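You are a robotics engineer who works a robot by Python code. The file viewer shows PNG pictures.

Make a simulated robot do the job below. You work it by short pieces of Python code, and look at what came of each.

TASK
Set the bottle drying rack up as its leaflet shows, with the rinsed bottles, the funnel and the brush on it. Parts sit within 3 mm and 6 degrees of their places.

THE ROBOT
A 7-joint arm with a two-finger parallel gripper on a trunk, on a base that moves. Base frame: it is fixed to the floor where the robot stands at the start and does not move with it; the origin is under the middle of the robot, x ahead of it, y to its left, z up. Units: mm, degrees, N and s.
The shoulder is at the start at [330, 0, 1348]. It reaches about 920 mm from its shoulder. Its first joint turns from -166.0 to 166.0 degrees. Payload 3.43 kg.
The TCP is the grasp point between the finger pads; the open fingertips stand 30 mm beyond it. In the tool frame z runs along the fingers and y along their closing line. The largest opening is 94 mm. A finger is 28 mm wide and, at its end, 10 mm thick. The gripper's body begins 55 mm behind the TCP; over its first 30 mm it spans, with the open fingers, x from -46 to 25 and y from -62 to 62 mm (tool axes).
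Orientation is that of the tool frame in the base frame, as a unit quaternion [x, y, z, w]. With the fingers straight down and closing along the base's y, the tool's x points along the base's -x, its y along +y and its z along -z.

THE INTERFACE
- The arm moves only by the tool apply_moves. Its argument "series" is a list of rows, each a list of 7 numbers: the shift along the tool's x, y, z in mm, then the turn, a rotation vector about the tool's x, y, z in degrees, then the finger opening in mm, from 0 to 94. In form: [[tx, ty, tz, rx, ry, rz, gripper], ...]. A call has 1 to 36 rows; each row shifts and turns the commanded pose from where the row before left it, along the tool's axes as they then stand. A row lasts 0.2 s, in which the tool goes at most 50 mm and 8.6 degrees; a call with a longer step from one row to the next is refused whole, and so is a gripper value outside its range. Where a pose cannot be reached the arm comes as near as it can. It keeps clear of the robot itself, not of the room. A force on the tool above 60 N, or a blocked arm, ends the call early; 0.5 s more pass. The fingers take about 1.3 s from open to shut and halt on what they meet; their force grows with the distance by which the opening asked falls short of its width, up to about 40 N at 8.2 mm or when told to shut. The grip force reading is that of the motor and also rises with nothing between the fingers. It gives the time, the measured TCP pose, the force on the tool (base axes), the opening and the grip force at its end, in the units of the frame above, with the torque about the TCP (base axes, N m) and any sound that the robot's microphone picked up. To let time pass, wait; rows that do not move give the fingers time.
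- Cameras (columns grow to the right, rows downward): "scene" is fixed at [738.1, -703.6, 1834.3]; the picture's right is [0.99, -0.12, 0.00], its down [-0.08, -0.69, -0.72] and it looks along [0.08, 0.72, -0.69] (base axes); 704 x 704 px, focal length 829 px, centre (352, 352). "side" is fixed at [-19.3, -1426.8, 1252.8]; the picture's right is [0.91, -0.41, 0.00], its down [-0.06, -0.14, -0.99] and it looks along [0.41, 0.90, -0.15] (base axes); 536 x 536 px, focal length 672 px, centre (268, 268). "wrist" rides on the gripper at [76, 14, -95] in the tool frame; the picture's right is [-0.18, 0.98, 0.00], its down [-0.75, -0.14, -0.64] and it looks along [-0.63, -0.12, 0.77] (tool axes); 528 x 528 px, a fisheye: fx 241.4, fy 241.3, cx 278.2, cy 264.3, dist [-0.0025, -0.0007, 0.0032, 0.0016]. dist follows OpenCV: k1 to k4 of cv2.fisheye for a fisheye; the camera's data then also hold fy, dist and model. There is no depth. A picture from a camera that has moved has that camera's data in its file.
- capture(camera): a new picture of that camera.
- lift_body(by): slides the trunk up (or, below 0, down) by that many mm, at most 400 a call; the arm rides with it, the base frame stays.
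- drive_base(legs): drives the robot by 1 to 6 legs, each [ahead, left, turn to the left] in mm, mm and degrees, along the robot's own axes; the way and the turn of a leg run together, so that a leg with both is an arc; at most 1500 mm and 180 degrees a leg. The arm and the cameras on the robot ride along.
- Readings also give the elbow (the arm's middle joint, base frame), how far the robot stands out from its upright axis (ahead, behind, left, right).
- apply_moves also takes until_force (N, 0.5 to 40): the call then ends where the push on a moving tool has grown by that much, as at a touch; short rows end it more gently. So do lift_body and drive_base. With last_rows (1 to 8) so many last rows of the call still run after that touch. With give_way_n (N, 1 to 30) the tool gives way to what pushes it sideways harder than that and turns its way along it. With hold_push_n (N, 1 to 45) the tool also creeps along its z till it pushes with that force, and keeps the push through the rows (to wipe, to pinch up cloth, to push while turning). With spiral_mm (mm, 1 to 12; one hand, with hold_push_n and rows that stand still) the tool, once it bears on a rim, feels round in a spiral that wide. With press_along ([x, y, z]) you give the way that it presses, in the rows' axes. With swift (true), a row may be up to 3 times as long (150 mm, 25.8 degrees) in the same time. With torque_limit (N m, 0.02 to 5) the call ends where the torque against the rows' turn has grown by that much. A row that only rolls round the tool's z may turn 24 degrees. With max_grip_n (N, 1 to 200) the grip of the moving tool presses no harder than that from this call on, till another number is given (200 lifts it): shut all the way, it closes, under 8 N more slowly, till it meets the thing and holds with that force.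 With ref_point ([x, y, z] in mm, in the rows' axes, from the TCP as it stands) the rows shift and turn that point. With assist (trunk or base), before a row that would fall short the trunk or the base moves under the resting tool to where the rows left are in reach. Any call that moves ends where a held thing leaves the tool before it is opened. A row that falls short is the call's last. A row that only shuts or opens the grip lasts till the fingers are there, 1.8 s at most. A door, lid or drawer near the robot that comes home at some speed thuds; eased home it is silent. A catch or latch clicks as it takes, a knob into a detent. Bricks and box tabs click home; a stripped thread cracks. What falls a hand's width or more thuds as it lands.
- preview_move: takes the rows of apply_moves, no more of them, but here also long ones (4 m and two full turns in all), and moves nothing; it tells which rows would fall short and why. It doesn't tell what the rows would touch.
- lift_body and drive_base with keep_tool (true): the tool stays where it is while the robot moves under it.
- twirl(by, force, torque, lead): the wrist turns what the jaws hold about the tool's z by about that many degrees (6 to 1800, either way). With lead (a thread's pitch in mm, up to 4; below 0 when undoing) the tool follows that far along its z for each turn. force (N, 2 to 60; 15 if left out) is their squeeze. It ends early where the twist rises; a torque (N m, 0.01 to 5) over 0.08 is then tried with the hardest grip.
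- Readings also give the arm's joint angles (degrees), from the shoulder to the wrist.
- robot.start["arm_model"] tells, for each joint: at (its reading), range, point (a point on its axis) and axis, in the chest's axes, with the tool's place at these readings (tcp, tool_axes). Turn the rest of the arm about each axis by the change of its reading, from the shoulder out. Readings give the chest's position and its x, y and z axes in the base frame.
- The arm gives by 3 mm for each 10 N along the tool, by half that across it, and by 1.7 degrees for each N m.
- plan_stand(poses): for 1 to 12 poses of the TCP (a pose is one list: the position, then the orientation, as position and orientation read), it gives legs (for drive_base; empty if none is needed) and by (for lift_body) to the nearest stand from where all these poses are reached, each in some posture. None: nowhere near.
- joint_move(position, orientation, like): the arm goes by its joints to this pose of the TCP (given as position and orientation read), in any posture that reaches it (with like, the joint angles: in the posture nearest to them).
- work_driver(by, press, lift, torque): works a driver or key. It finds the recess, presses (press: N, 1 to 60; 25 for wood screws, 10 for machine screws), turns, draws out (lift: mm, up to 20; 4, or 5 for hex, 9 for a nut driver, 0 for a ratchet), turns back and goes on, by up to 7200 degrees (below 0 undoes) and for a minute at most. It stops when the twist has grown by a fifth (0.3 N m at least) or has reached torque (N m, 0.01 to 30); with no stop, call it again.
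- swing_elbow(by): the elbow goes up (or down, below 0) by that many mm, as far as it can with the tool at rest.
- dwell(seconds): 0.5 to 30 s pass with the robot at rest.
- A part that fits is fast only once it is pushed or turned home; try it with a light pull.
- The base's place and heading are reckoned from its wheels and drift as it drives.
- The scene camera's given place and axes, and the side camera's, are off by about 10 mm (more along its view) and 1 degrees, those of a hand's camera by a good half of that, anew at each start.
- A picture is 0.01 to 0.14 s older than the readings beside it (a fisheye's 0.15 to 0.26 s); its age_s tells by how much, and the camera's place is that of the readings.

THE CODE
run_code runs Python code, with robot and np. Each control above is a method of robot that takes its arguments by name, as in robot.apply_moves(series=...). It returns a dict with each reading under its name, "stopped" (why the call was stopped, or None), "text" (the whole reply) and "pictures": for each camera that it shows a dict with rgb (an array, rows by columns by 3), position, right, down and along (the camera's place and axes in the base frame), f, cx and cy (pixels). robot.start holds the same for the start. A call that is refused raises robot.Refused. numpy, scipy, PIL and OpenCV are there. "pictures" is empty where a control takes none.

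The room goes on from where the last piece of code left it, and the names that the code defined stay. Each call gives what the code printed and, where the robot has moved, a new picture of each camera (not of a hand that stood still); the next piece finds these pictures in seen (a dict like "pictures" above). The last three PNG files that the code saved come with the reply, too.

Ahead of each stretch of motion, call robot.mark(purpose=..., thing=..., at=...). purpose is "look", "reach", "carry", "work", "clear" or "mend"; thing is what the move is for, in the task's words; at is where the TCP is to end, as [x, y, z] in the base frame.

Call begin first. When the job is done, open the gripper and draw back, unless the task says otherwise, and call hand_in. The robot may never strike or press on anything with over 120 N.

Request:
begin()

```text
The code runs in /workdir/runs/start0.
time_s: 0.0
position: [618.5, -291.5, 1034.3]
orientation: [0.0, 1.0, 0.0, 0.0]
ft_force: [0.5, -0.2, -0.2]
wrist_torque: [0.0, -0.02, 0.0]
width: 94.0
finger_force: 0.1
joint angles: [-11.9, 61.9, 83.9, 108.5, -64.6, -103.8, -92.0]
elbow: [662.3, 30.7, 1177.4]
trunk travel left (down, up): [-543.0, 67.0]
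robot x, y, heading: [3.5, -0.7, 0.0]
stands out: [755.0, 450.0, 290.0, 353.0]
chest position: [330.9, 0.4, 1347.0]
chest axes: [[1.0, 0.0, -0.0002], [0.0, 1.0, 0.0], [0.0002, 0.0, 1.0]]
at 0 s; pictures: scene, wrist, side
```

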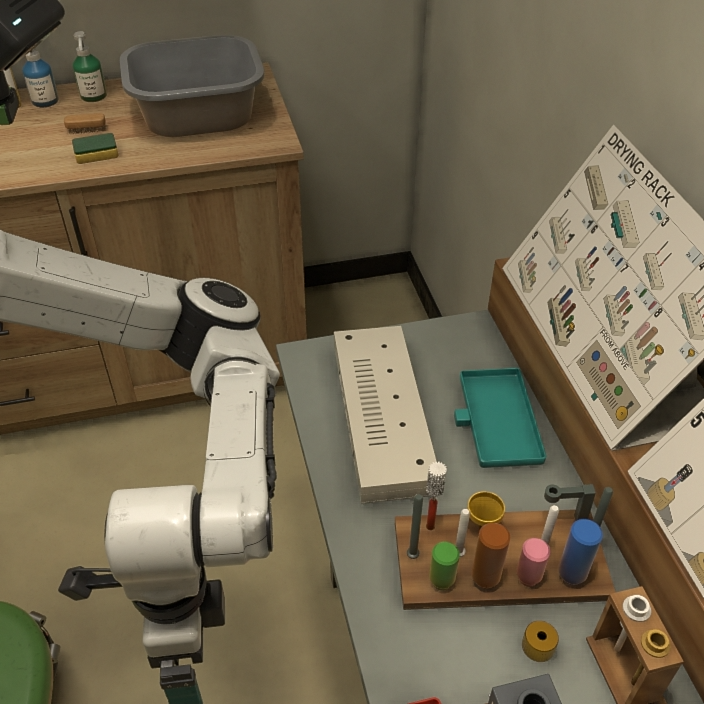

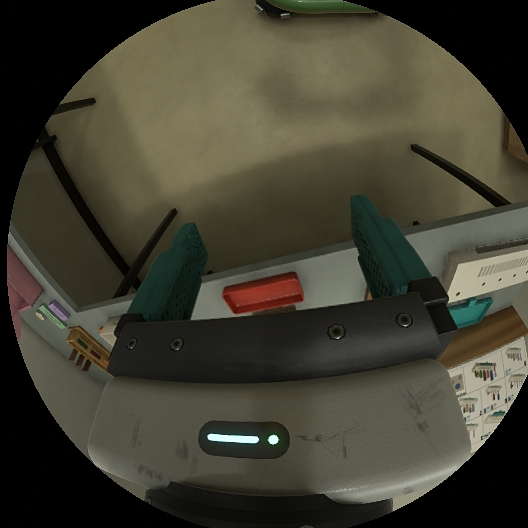

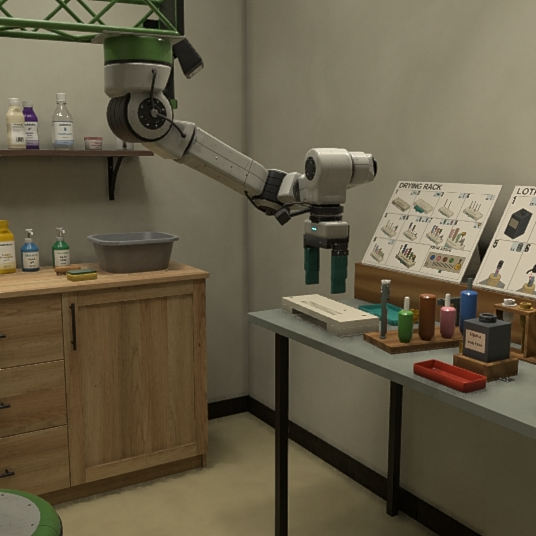

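```python
from PIL import Image
import os, json
print(os.getcwd(), os.listdir('.'))
S=robot.start
print({k:v for k,v in S.items() if k not in('pictures','text')})
for k,p in S['pictures'].items():
    print(k,{a:b for a,b in p.items() if a!='rgb'}, p['rgb'].shape)
def crop(p,box,s,name):
    im=Image.fromarray(p['rgb'] if isinstance(p,dict) else p).crop(box)
    im=im.resize((int(im.width*s),int(im.height*s)),Image.LANCZOS); im.save(name)
sc=S['pictures']['scene']
crop(sc,(490,110,704,460),4,'a.png')
crop(sc,(320,300,704,704),3,'b.png')
crop(S['pictures']['side'],(260,170,536,410),4,'c.png')
```

```text
/workdir/runs/start0 ['now.json', '.link', '.new', '.mark', '.shown', 'printed.txt', 'pics']
{'stopped': None, 'time_s': 0.0, 'position': [618.5, -291.5, 1034.3], 'orientation': [0.0, 1.0, 0.0, 0.0], 'ft_force': [0.5, -0.2, -0.2], 'wrist_torque': [0.0, -0.02, 0.0], 'width': 94.0, 'finger_force': 0.1, 'joint angles': [-11.9, 61.9, 83.9, 108.5, -64.6, -103.8, -92.0], 'elbow': [662.3, 30.7, 1177.4], 'trunk travel left (down, up)': [-543.0, 67.0], 'robot x, y, heading': [3.5, -0.7, 0.0], 'stands out': [755.0, 450.0, 290.0, 353.0], 'chest position': [330.9, 0.4, 1347.0], 'chest axes': [[1.0, 0.0, -0.0002], [0.0, 1.0, 0.0], [0.0002, 0.0, 1.0]], 'arm_model': {'at': [-11.85, 61.89, 83.95, 108.46, -64.56, -103.76, -91.98], 'range': [[-164.0, 164.0], [-66.0, 124.0], [-147.0, 147.0], [2.0, 147.0], [-164.0, 164.0], [-115.0, 115.0], [-172.0, 172.0]], 'point': [[-0.3, 0.0, 100.3], [-0.3, 0.0, 0.3], [95.8, 20.2, -52.1], [329.5, 31.1, -171.0], [359.7, -76.1, -161.6], [287.6, -291.1, -108.5], [287.6, -291.0, -178.5]], 'axis': [[0.0002, 0.0, -1.0], [0.2054, -0.9787, 0.0001], [0.8633, 0.1812, -0.4711], [-0.4368, -0.1995, -0.8772], [-0.0335, -0.9708, 0.2375], [-0.9994, 0.0345, 0.0], [0.0, 0.0004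, -1.0]], 'slides': [False, False, False, False, False, False, False], 'tcp': [287.6, -291.0, -313.5], 'tool_axes': [[-1.0, -0.0001, 0.0], [-0.0001, 1.0, 0.0004], [0.0, 0.0004, -1.0]]}}
scene {'position': array([ 738.1, -703.6, 1834.3]), 'right': array([ 0.9933, -0.116 ,  0.    ]), 'down': array([-0.08  , -0.6851, -0.724 ]), 'along': array([ 0.084 ,  0.7191, -0.6898]), 'f': 829.3, 'cx': 352.0, 'cy': 352.0, 'age_s': 0.031} (704, 704, 3)
wrist {'position': array([ 542.1, -274.6, 1127.9]), 'right': array([ 1.838e-01,  9.829e-01, -6.000e-04]), 'down': array([ 0.754 , -0.1407,  0.6416]), 'along': array([ 0.6306, -0.1184, -0.7671]), 'f': 241.4, 'cx': 278.2, 'cy': 264.3, 'fy': 241.3, 'dist': array([-0.0025, -0.0007,  0.0032,  0.0016]), 'model': 'fisheye', 'age_s': 0.167} (528, 528, 3)
side {'position': array([  -19.3, -1426.8,  1252.8]), 'right': array([ 0.9108, -0.4128,  0.    ]), 'down': array([-0.0626, -0.1381, -0.9884]), 'along': array([ 0.408 ,  0.9003, -0.1516]), 'f': 671.5, 'cx': 268.0, 'cy': 268.0, 'age_s': 0.053} (536, 536, 3)
at 0 s; pictures: a.png, b.png, c.png
```

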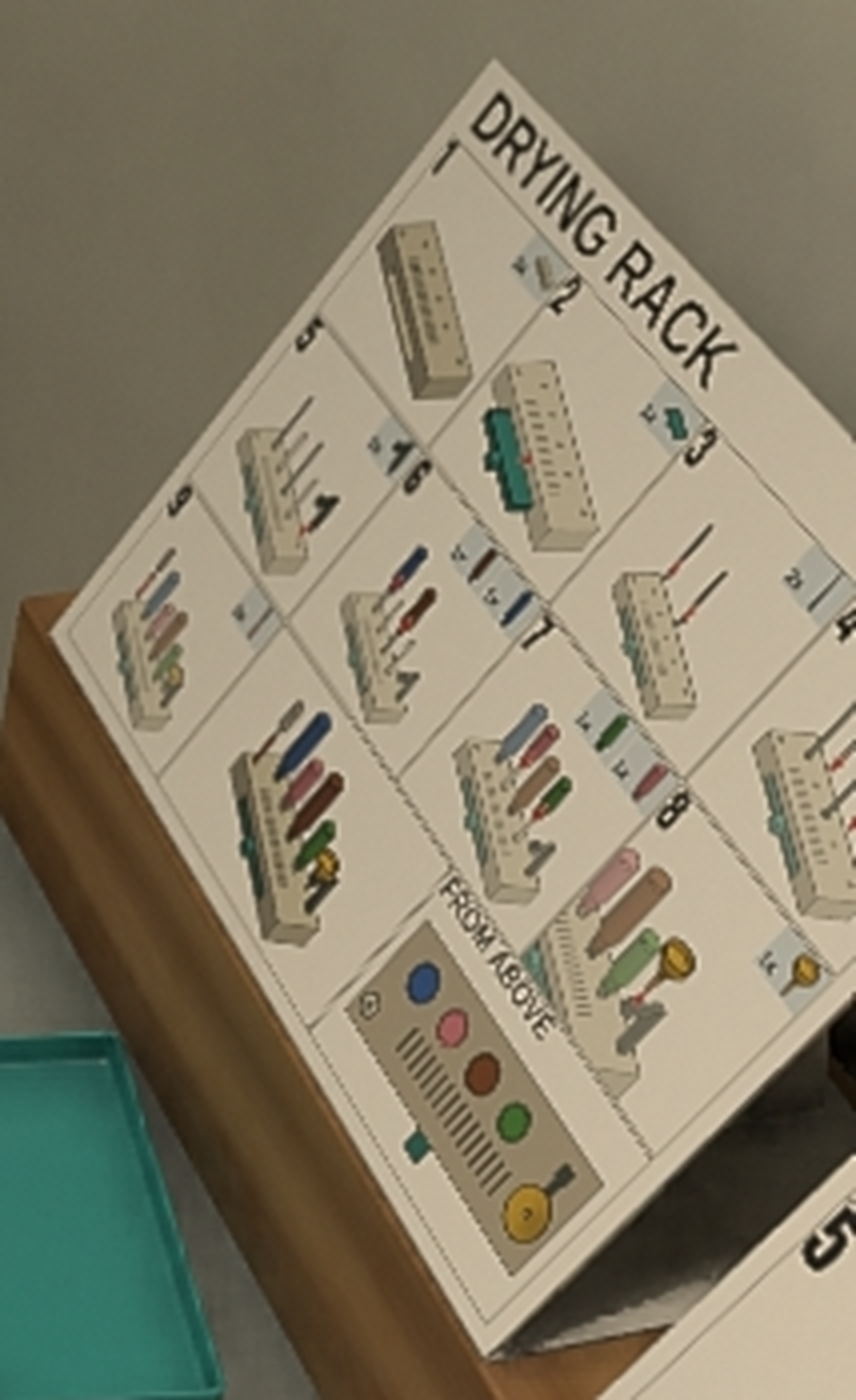

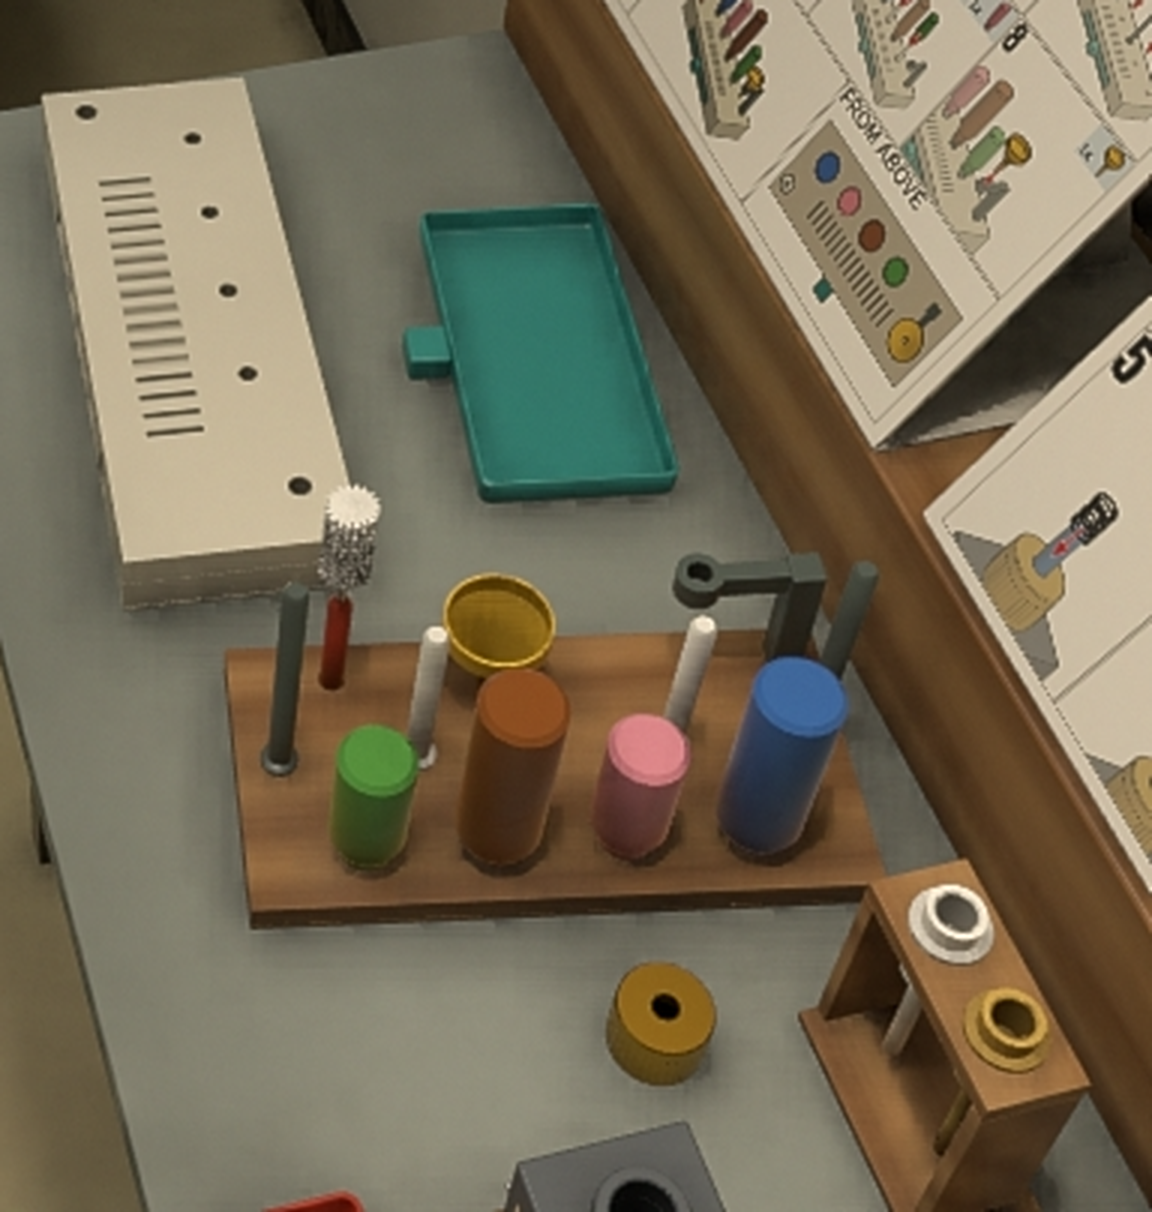

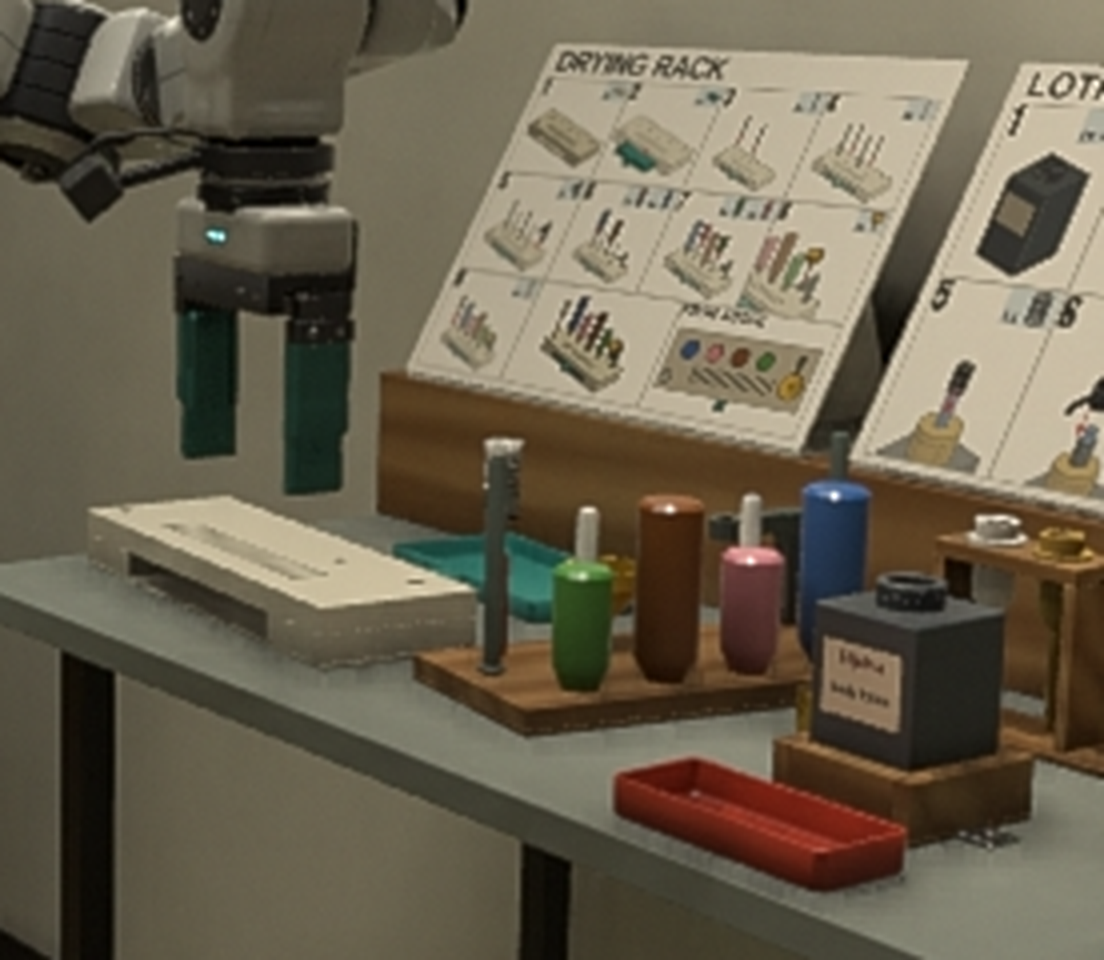

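```python
import cv2, time
from scipy.spatial.transform import Rotation as Rot
def avg(cam,n=8):
    ims=[]
    for i in range(n):
        r=robot.capture(camera=cam); p=r['pictures'][cam]; ims.append(p['rgb'].astype(np.float32))
    p=dict(p); p['f32']=np.mean(ims,0); p['rgb']=np.clip(p['f32']+.5,0,255).astype(np.uint8)
    return p
t=time.time()
sc0=avg('scene',10); sd0=avg('side',10); wr0=avg('wrist',6)
print(time.time()-t)
print(robot.capture(camera='side')['text'])
src=np.float32([[613.5,124.5],[740,250],[612,449],[503,268]])
# corners: TL, (TR out of frame) ; use inner grid points
def rect(p,src,dst,size,name):
    H=cv2.getPerspectiveTransform(np.float32(src),np.float32(dst))
    o=cv2.warpPerspective(p['rgb'],H,size,flags=cv2.INTER_LANCZOS4); Image.fromarray(o).save(name)
a=lambda x,y:(490+x/4-.5,110+y/4-.5)
rect(sc0,[a(460,143),a(830,970),a(488,1322),a(70,635)],[(20,120),(1420,450),(1420,1110),(20,1110)],(1450,1150),'a.png')
```

```text
11.942406177520752
taken
at 0 s; pictures: a.png
```

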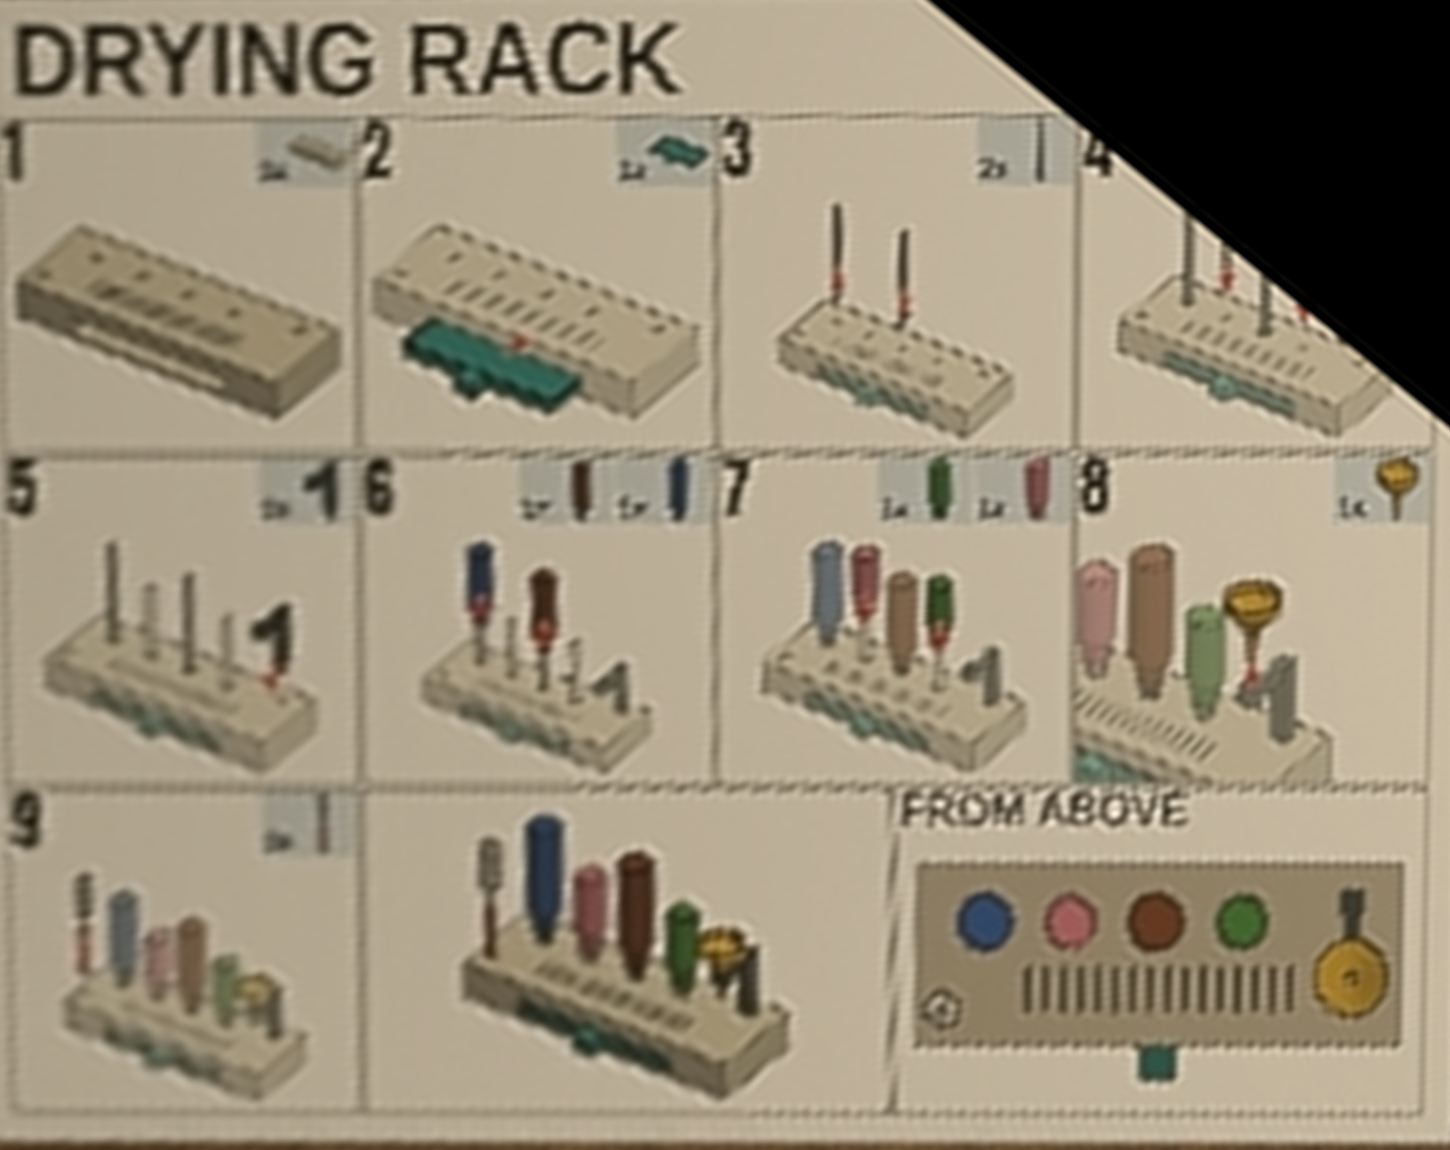

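```python
from PIL import ImageDraw
def cropg(p,box,s,name,step=10,pts=None,gamma=1.0,lines=None):
    arr=p['rgb'] if isinstance(p,dict) else p
    if gamma!=1: arr=(255*(arr/255.)**gamma).astype(np.uint8)
    im=Image.fromarray(arr).crop(box)
    im=im.resize((int(im.width*s),int(im.height*s)),Image.BICUBIC)
    d=ImageDraw.Draw(im)
    T=lambda x,y:((x-box[0]+.5)*s,(y-box[1]+.5)*s)
    if step:
        for x in range((box[0]//step+1)*step,box[2],step):
            X=T(x,0)[0]; d.line([(X,0),(X,8)],fill=(255,255,0)); d.text((X+2,8),str(x),fill=(255,255,0))
            for y in range((box[1]//step+1)*step,box[3],step):
                Y=T(0,y)[1]; d.ellipse([X-1,Y-1,X+1,Y+1],fill=(255,255,0))
        for y in range((box[1]//step+1)*step,box[3],step):
            Y=T(0,y)[1]; d.line([(0,Y),(8,Y)],fill=(255,255,0)); d.text((10,Y-4),str(y),fill=(255,255,0))
    if pts is not None:
        for q in pts:
            X,Y=T(*q); d.line([(X-4,Y),(X+4,Y)],fill=(255,0,255)); d.line([(X,Y-4),(X,Y+4)],fill=(255,0,255))
    if lines is not None:
        for l in lines:
            d.line([T(*q) for q in l],fill=(255,0,255))
    im.save(name)
cropg(sc0,(325,315,560,510),6,'a.png')
cropg(sc0,(385,450,630,620),6,'b.png')
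cropg(sd0,(240,265,500,365),6,'c.png')
```

```text
at 0 s; pictures: a.png, b.png, c.png
```

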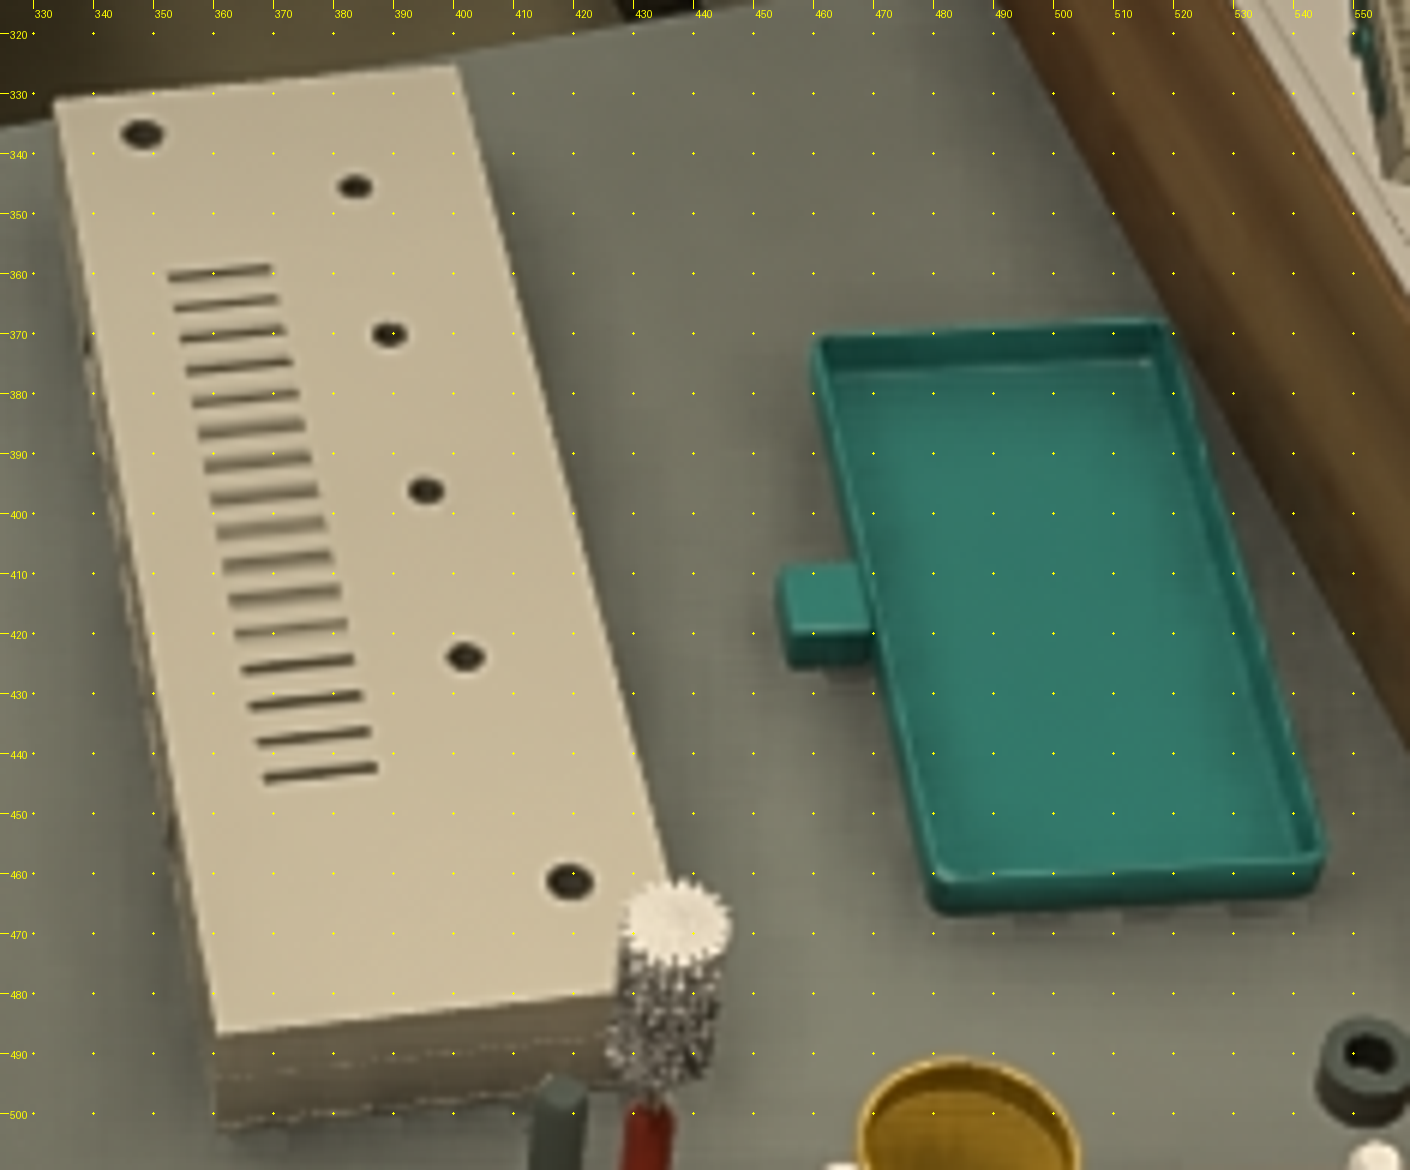

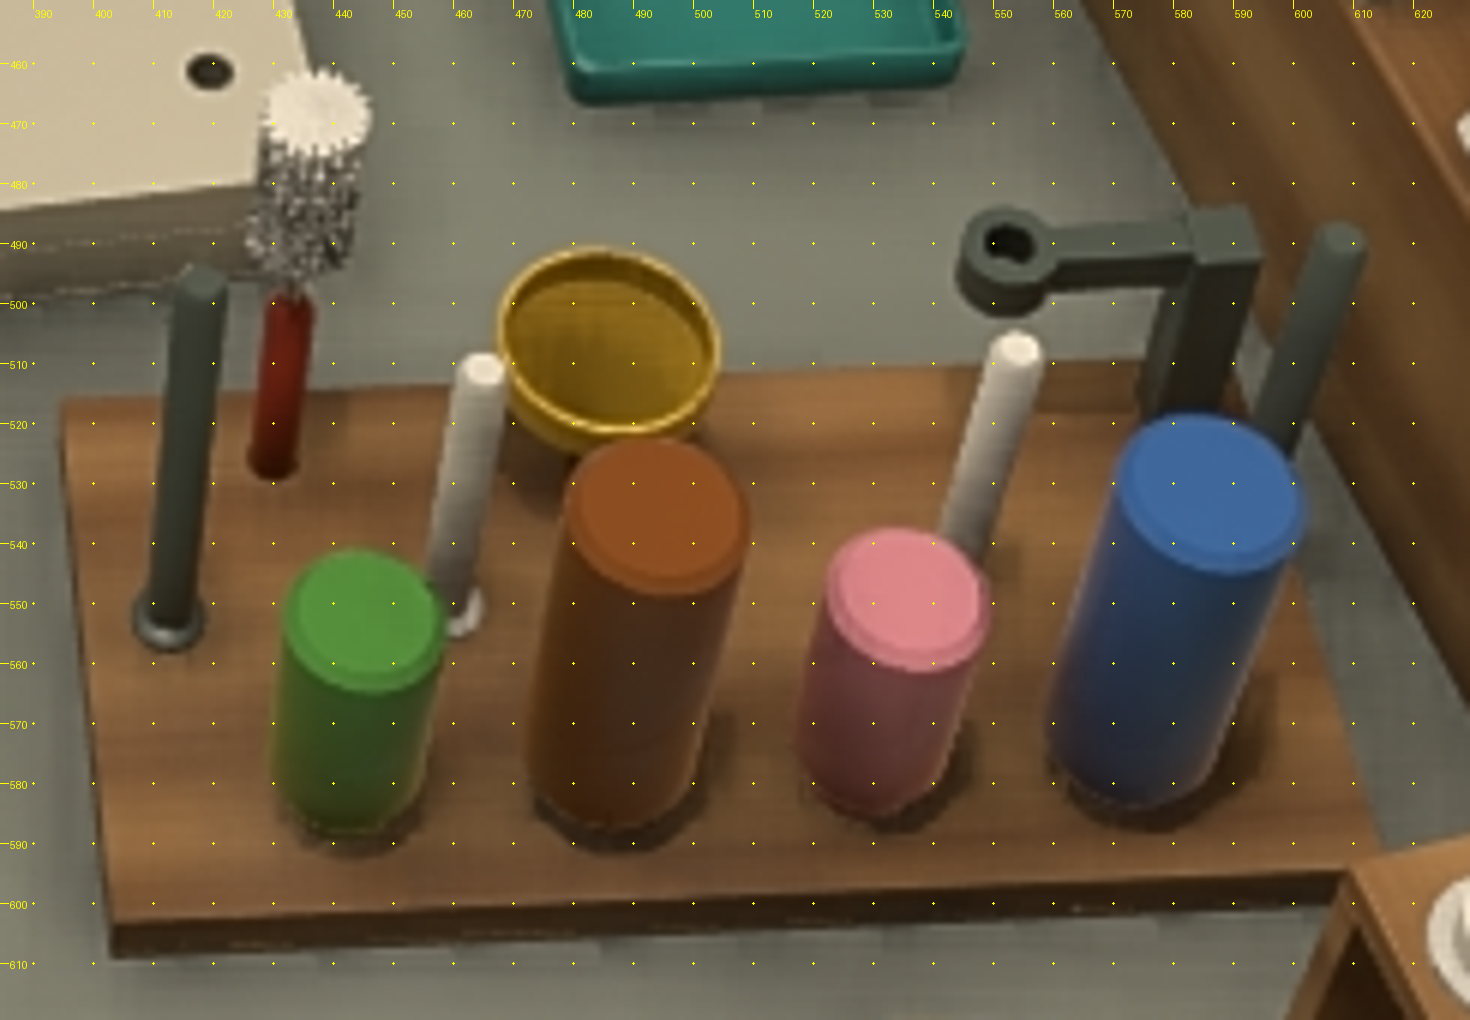

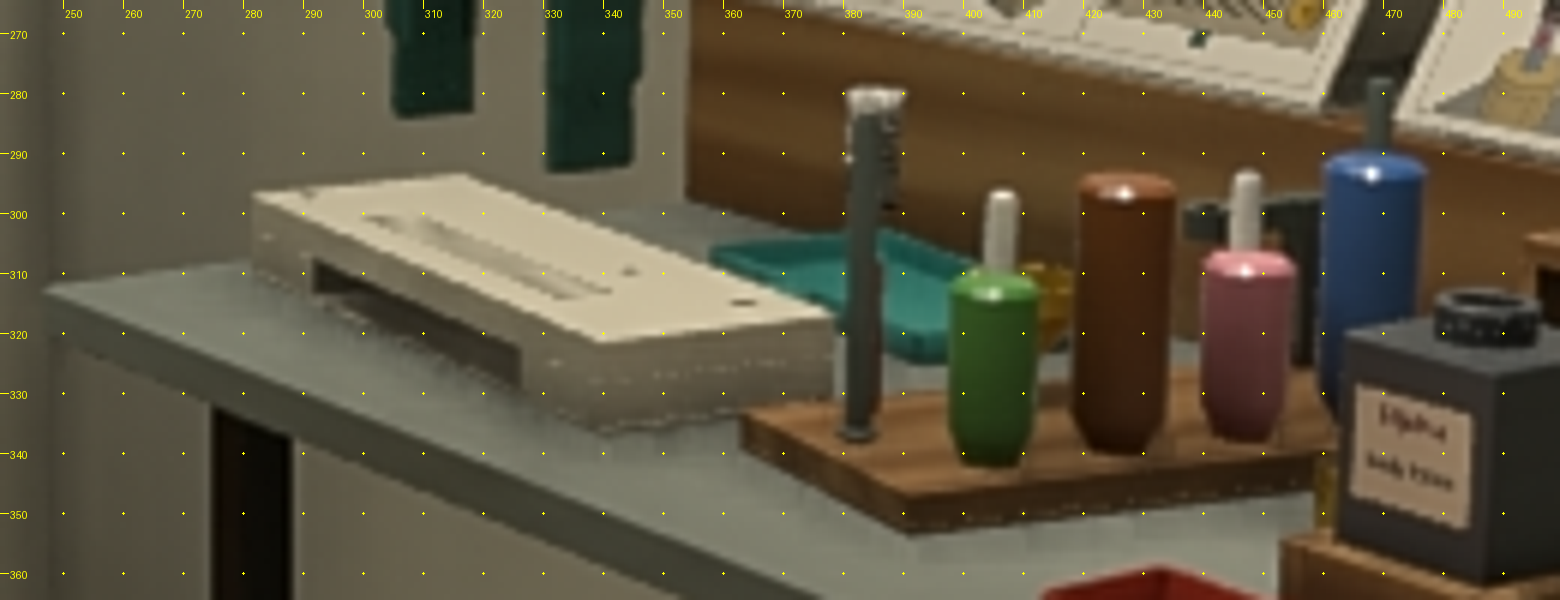

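```python
np.set_printoptions(precision=2,suppress=True,linewidth=160)
def camR(p):
    M=np.array([p['right'],p['down'],p['along']]).T
    U,_,Vt=np.linalg.svd(M); return U@Vt
def mk(p):
    return dict(R=camR(p),t=np.array(p['position'],float),f=p['f'],fy=p.get('fy',p['f']),cx=p['cx'],cy=p['cy'],dist=p.get('dist') if p.get('model')=='fisheye' else None)
def proj(c,X):
    X=np.asarray(X,float); q=(X-c['t'])@c['R']
    if c['dist'] is None:
        return np.stack([c['f']*q[...,0]/q[...,2]+c['cx'],c['fy']*q[...,1]/q[...,2]+c['cy']],-1)
    r=np.hypot(q[...,0],q[...,1]); th=np.arctan2(r,q[...,2]); k=c['dist']
    td=th*(1+k[0]*th**2+k[1]*th**4+k[2]*th**6+k[3]*th**8); r=np.maximum(r,1e-9)
    return np.stack([c['f']*td*q[...,0]/r+c['cx'],c['fy']*td*q[...,1]/r+c['cy']],-1)
def ray(c,uv):
    x=(uv[0]-c['cx'])/c['f']; y=(uv[1]-c['cy'])/c['fy']
    if c['dist'] is None: d=np.array([x,y,1.])
    else:
        td=np.hypot(x,y); th=td; k=c['dist']
        for i in range(20): th=td/(1+k[0]*th**2+k[1]*th**4+k[2]*th**6+k[3]*th**8)
        d=np.array([np.sin(th)*x/td,np.sin(th)*y/td,np.cos(th)])
    d=c['R']@d; return d/np.linalg.norm(d)
def onz(c,uv,z):
    d=ray(c,uv); return c['t']+d*(z-c['t'][2])/d[2]
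def tri(obs):
    A=np.zeros((3,3)); b=np.zeros(3)
    for c,uv in obs:
        d=ray(c,uv); M=np.eye(3)-np.outer(d,d); A+=M; b+=M@c['t']
    X=np.linalg.solve(A,b); return X,[proj(c,X)-uv for c,uv in obs]
CS=mk(sc0); CD=mk(sd0)
P0={'bFL':((333.3,330.8),(281.2,296.5)),'bBL':((400.5,325.2),(316.5,293.3)),'bFR':((360.6,486.7),(339.5,321.7)),
'bFRb':((360.8,503),(339.5,336.5)),
'hF':((419.4,461.3),(363.2,314.8)),'hB':((348.2,336.7),(290.8,296.6)),'h4':((402,423.8),(344.4,309.7)),
'boardFL':((394.5,515.8),(363,333)),'boardFR':((403,603.3),(390.3,346.8)),
'green':((445,551.5),(405.3,311)),'brown':((493.9,534),(427.5,294.7)),'pink':((535.9,548),(447.7,307.7)),'blue':((586.5,530),(468.7,291)),
'w1':((465,511),(406.5,296.3)),'w2':((554,507.7),(447.4,293)),'g2':((607.7,489.5),(469.6,277.3)),'brush':((437.3,468),(385.3,280)),
'trayFL':((460.3,371),(358,305.7)),'trayFR':((480,461.5),(393,320.5)),'tableFL':((277,344.5),(246.7,312.5))}
for k,(a_,b_) in P0.items():
    X,e=tri([(CS,a_),(CD,b_)]); print(k,X,e)
cropg(sc0,(40,480,260,704),6,'a.png')
cropg(sd0,(270,180,380,310),10,'b.png')
cropg(wr0,(0,0,528,528),2.6,'c.png',step=20)
```

```text
bFL [832.29 362.58 863.61] [array([1.4 , 0.98]), array([-0.88, -0.44])]
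bBL [951.3  361.94 864.29] [array([1.8 , 1.23]), array([-1.14, -0.51])]
bFR [838.52  28.51 857.  ] [array([1.56, 1.07]), array([-1.01, -0.39])]
bFRb [838.97  27.92 818.09] [array([1.49, 1.02]), array([-0.98, -0.38])]
hF [931.55  63.29 859.22] [array([1.58, 1.06]), array([-1.01, -0.36])]
hB [855.86 344.14 864.41] [array([1.15, 0.79]), array([-0.72, -0.35])]
h4 [917.98 138.99 859.66] [array([1.89, 1.28]), array([-1.2 , -0.47])]
boardFL [884.   -10.68 831.74] [array([2.02, 1.39]), array([-1.32, -0.46])]
boardFR [ 873.12 -148.73  830.99] [array([1.46, 1.03]), array([-0.96, -0.29])]
green [ 929.17 -125.07  907.32] [array([1.94, 1.33]), array([-1.21, -0.34])]
brown [ 988.67 -129.9   943.25] [array([2.34, 1.56]), array([-1.42, -0.35])]
pink [1048.13 -133.62  906.52] [array([2.49, 1.64]), array([-1.52, -0.33])]
blue [1106.71 -138.79  944.54] [array([2.72, 1.72]), array([-1.59, -0.28])]
w1 [961.89 -83.67 933.1 ] [array([1.79, 1.2 ]), array([-1.1 , -0.31])]
w2 [1079.48  -92.89  933.65] [array([2.24, 1.42]), array([-1.33, -0.29])]
g2 [1142.82  -98.69  970.36] [array([2.69, 1.64]), array([-1.54, -0.27])]
brush [931.15 -36.41 968.66] [array([1.44, 0.96]), array([-0.87, -0.28])]
trayFL [1040.32  265.37  836.1 ] [array([2.08, 1.37]), array([-1.33, -0.49])]
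trayFR [1030.53   71.19  832.93] [array([2.72, 1.79]), array([-1.74, -0.54])]
tableFL [731.98 389.25 817.85] [array([0.88, 0.62]), array([-0.56, -0.31])]
at 0 s; pictures: a.png, b.png, c.png
```

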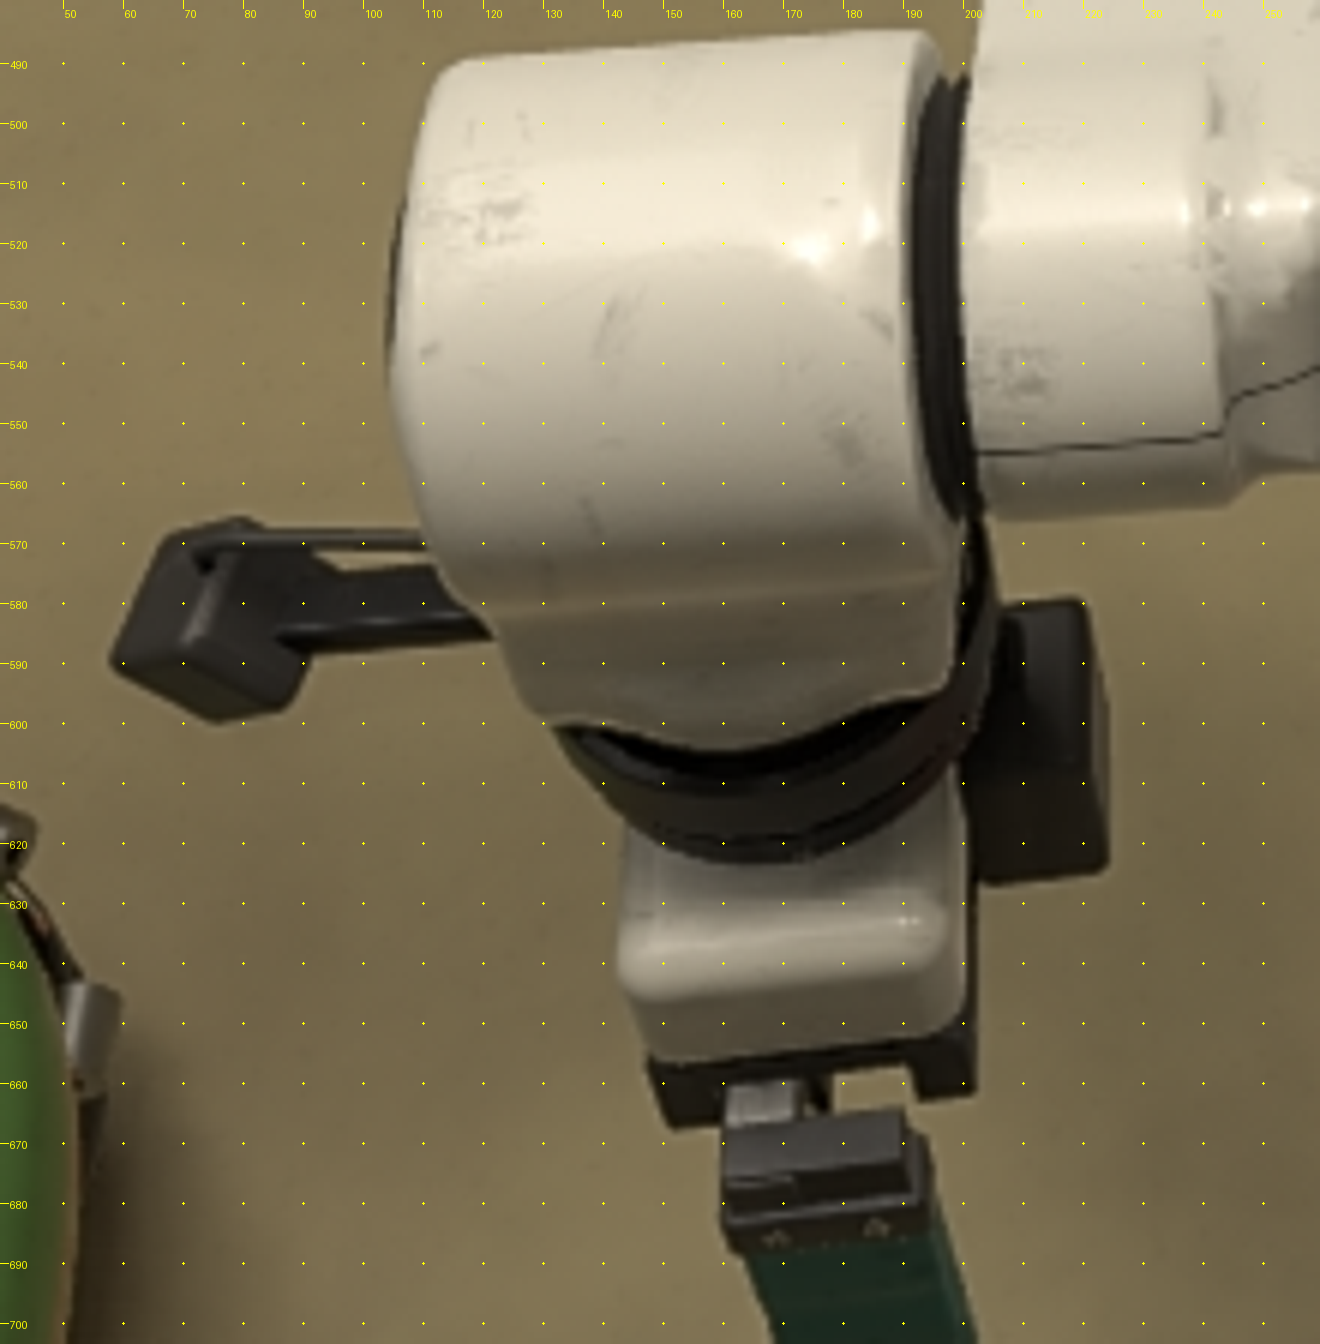

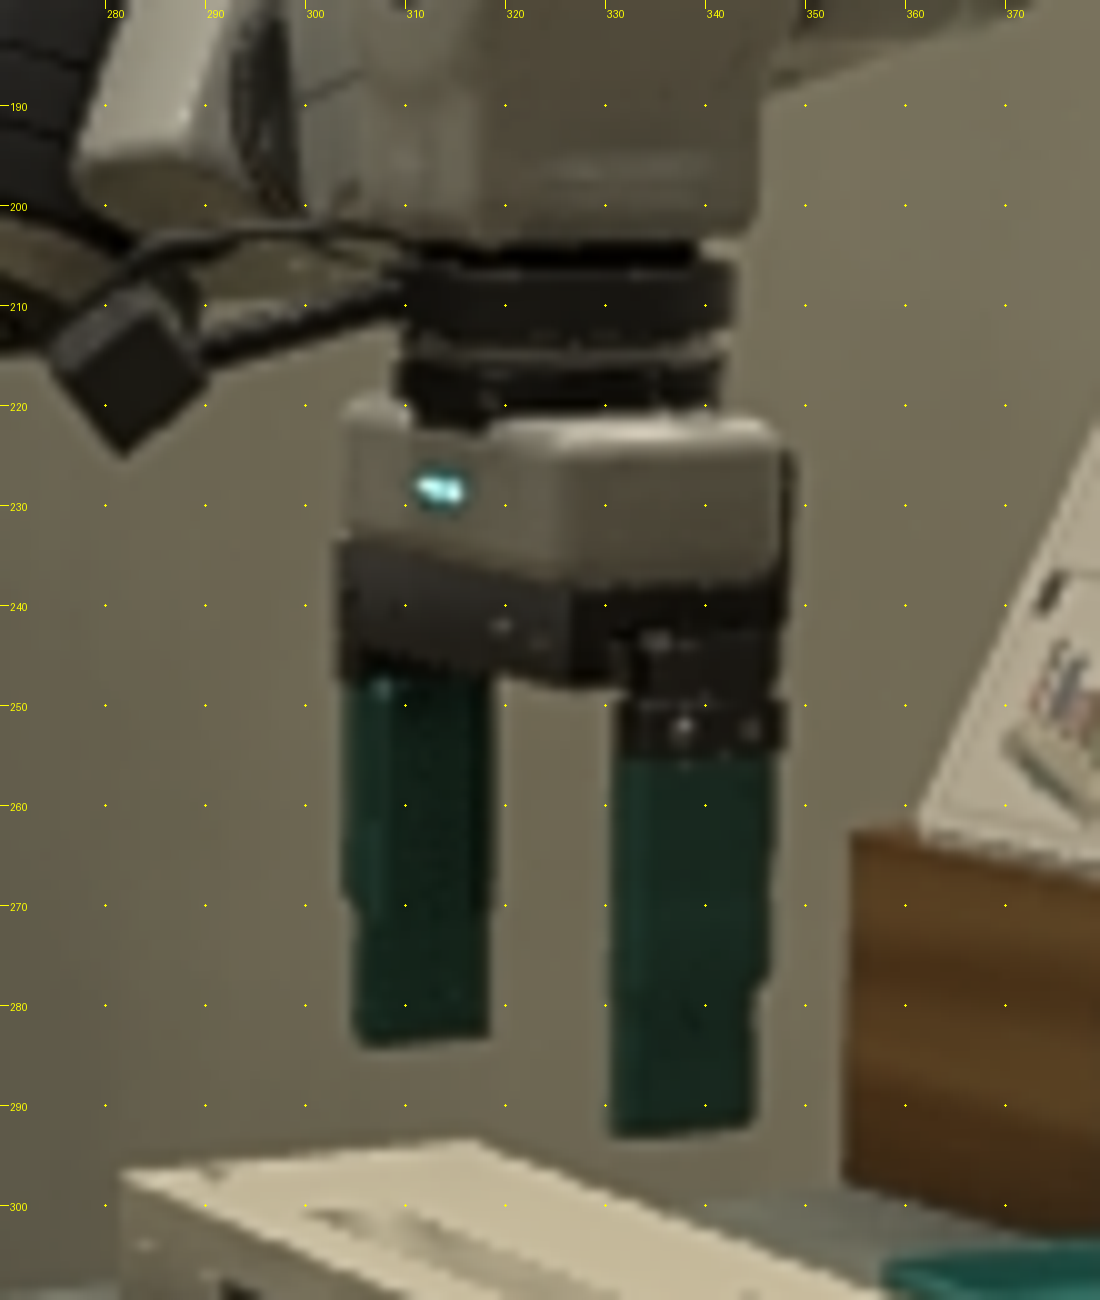

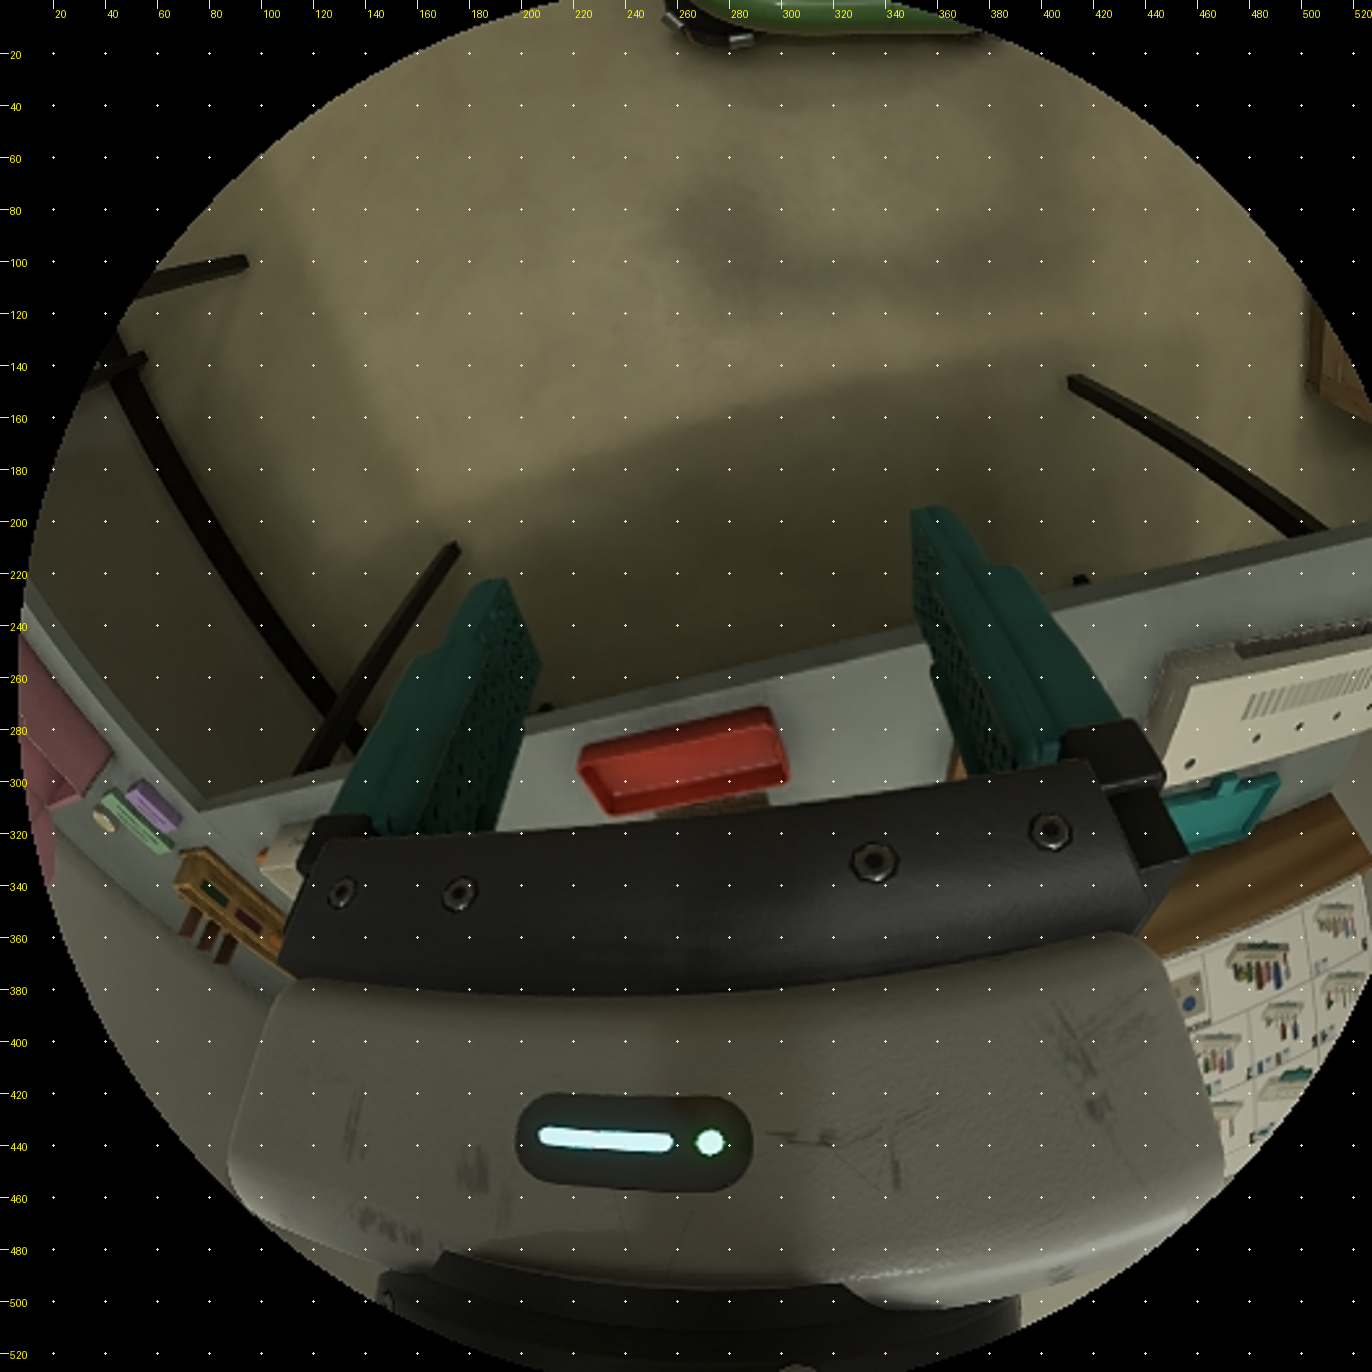

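```python
def Ryaw(yaw):
    # fingers down; yaw = turn about base z (deg) from the start orientation
    return Rot.from_euler('z',yaw,degrees=True)*Rot.from_quat([0,1,0,0])
def pose(p,yaw): return [float(v) for v in list(p)+list(Ryaw(yaw).as_quat())]
for yw in (90,-90):
    poses=[pose((1020,165,850),0),pose((715,195,850),0),pose((1143,-99,960),yw),pose((1143,-99,1080),yw),pose((898,-78,960),yw),pose((915,318,990),yw),pose((915,318,1150),yw),pose((1107,-139,930),0),pose((1107,-139,1150),0),pose((1140,-55,900),0),pose((856,344,960),0)]
    print(robot.plan_stand(poses=poses))
for k,(a_,b_) in {'leafTL':((613,124.3),(398.6,180.5)),'leafBL':((502.3,268),(361.3,262.7)),'leafBR':((611.5,448.5),(460.3,282.5)),'ledgeL':((495,259.5),(354.6,262.7)),
   'ring':((552.3,489.7),(440.5,298.5)),'g1':((418.2,496.5),(383.7,283.5)),'leaf2BL':((627.7,470.5),(472.3,283.8)),'wcap':((637,603),(509,300))}.items():
    X,e=tri([(CS,a_),(CD,b_)]); print(k,X,e)
AM=S['arm_model']
def fk_all(q,chest):
    Rm=np.eye(3); t=np.zeros(3); pts=[]
    for i in range(7):
        p=np.array(AM['point'][i]); ax=np.array(AM['axis'][i]); ax/=np.linalg.norm(ax)
        pts.append(Rm@p+t+chest)
        Ri=Rot.from_rotvec(ax*np.radians(q[i]-AM['at'][i])).as_matrix()
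        t=Rm@(p-Ri@p)+t; Rm=Rm@Ri
    return Rm@np.array(AM['tcp'])+t+chest, Rm@np.array(AM['tool_axes']).T, np.array(pts)
for q4 in (2,20,40,60,80,108,130,147):
    q=list(AM['at']); q[3]=q4
    print(q4,np.linalg.norm(fk_all(q,np.zeros(3))[2][5]))
CW0=mk(wr0)
print('base edge',onz(CW0,(320,12),250),onz(CW0,(320,12),100),onz(CS,(52,660),250),'legs',onz(CW0,(412,145),0),onz(CW0,(175,208),0))
print(onz(CS,(302,153),900),onz(CS,(0,195),900),tri([(CS,(302,153)),(CD,(209,272))]))
```

```text
{'stopped': None, 'text': 'legs: [[300.0, 0.0, 0.0]]\nby: 0.0', 'legs': [[300.0, 0.0, 0.0]], 'by': 0.0, 'pictures': {}}
{'stopped': None, 'text': 'legs: [[300.0, 0.0, 0.0]]\nby: 0.0', 'legs': [[300.0, 0.0, 0.0]], 'by': 0.0, 'pictures': {}}
leafTL [1277.16  410.16 1203.99] [array([1.99, 1.21]), array([-1.04, -0.36])]
leafBL [1134.26  401.1   943.36] [array([2.27, 1.48]), array([-1.37, -0.53])]
leafBR [1186.92  -10.92  940.04] [array([3.42, 2.04]), array([-1.99, -0.39])]
ledgeL [1128.81  431.86  939.45] [array([1.95, 1.28]), array([-1.18, -0.47])]
ring [1094.92  -47.57  910.04] [array([2.28, 1.44]), array([-1.38, -0.31])]
g1 [897.91 -78.95 968.97] [array([1.32, 0.89]), array([-0.8 , -0.26])]
leaf2BL [1193.84  -51.57  942.23] [array([2.84, 1.68]), array([-1.63, -0.28])]
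wcap [1136.92 -242.01  938.21] [array([3.84, 2.47]), array([-2.21, -0.26])]
2 702.7759084564697
20 694.3045603516737
40 664.9761147553085
60 615.5767589285747
80 547.6433770936009
108 425.58215375781674
130 312.2317948220268
147 217.64969660426377
base edge [247.86 -83.27 250.  ] [197.59 -50.58 100.  ] [234.01 133.63 250.  ] legs [829.17 349.66   0.  ] [ 971.13 -929.66    0.  ]
[816.5  908.65 900.  ] [193.05 814.43 900.  ] (array([823.89, 992.31, 848.25]), [array([1.5 , 1.18]), array([-0.94, -0.61])])
at 0 s; pictures: scene, wrist, side
```

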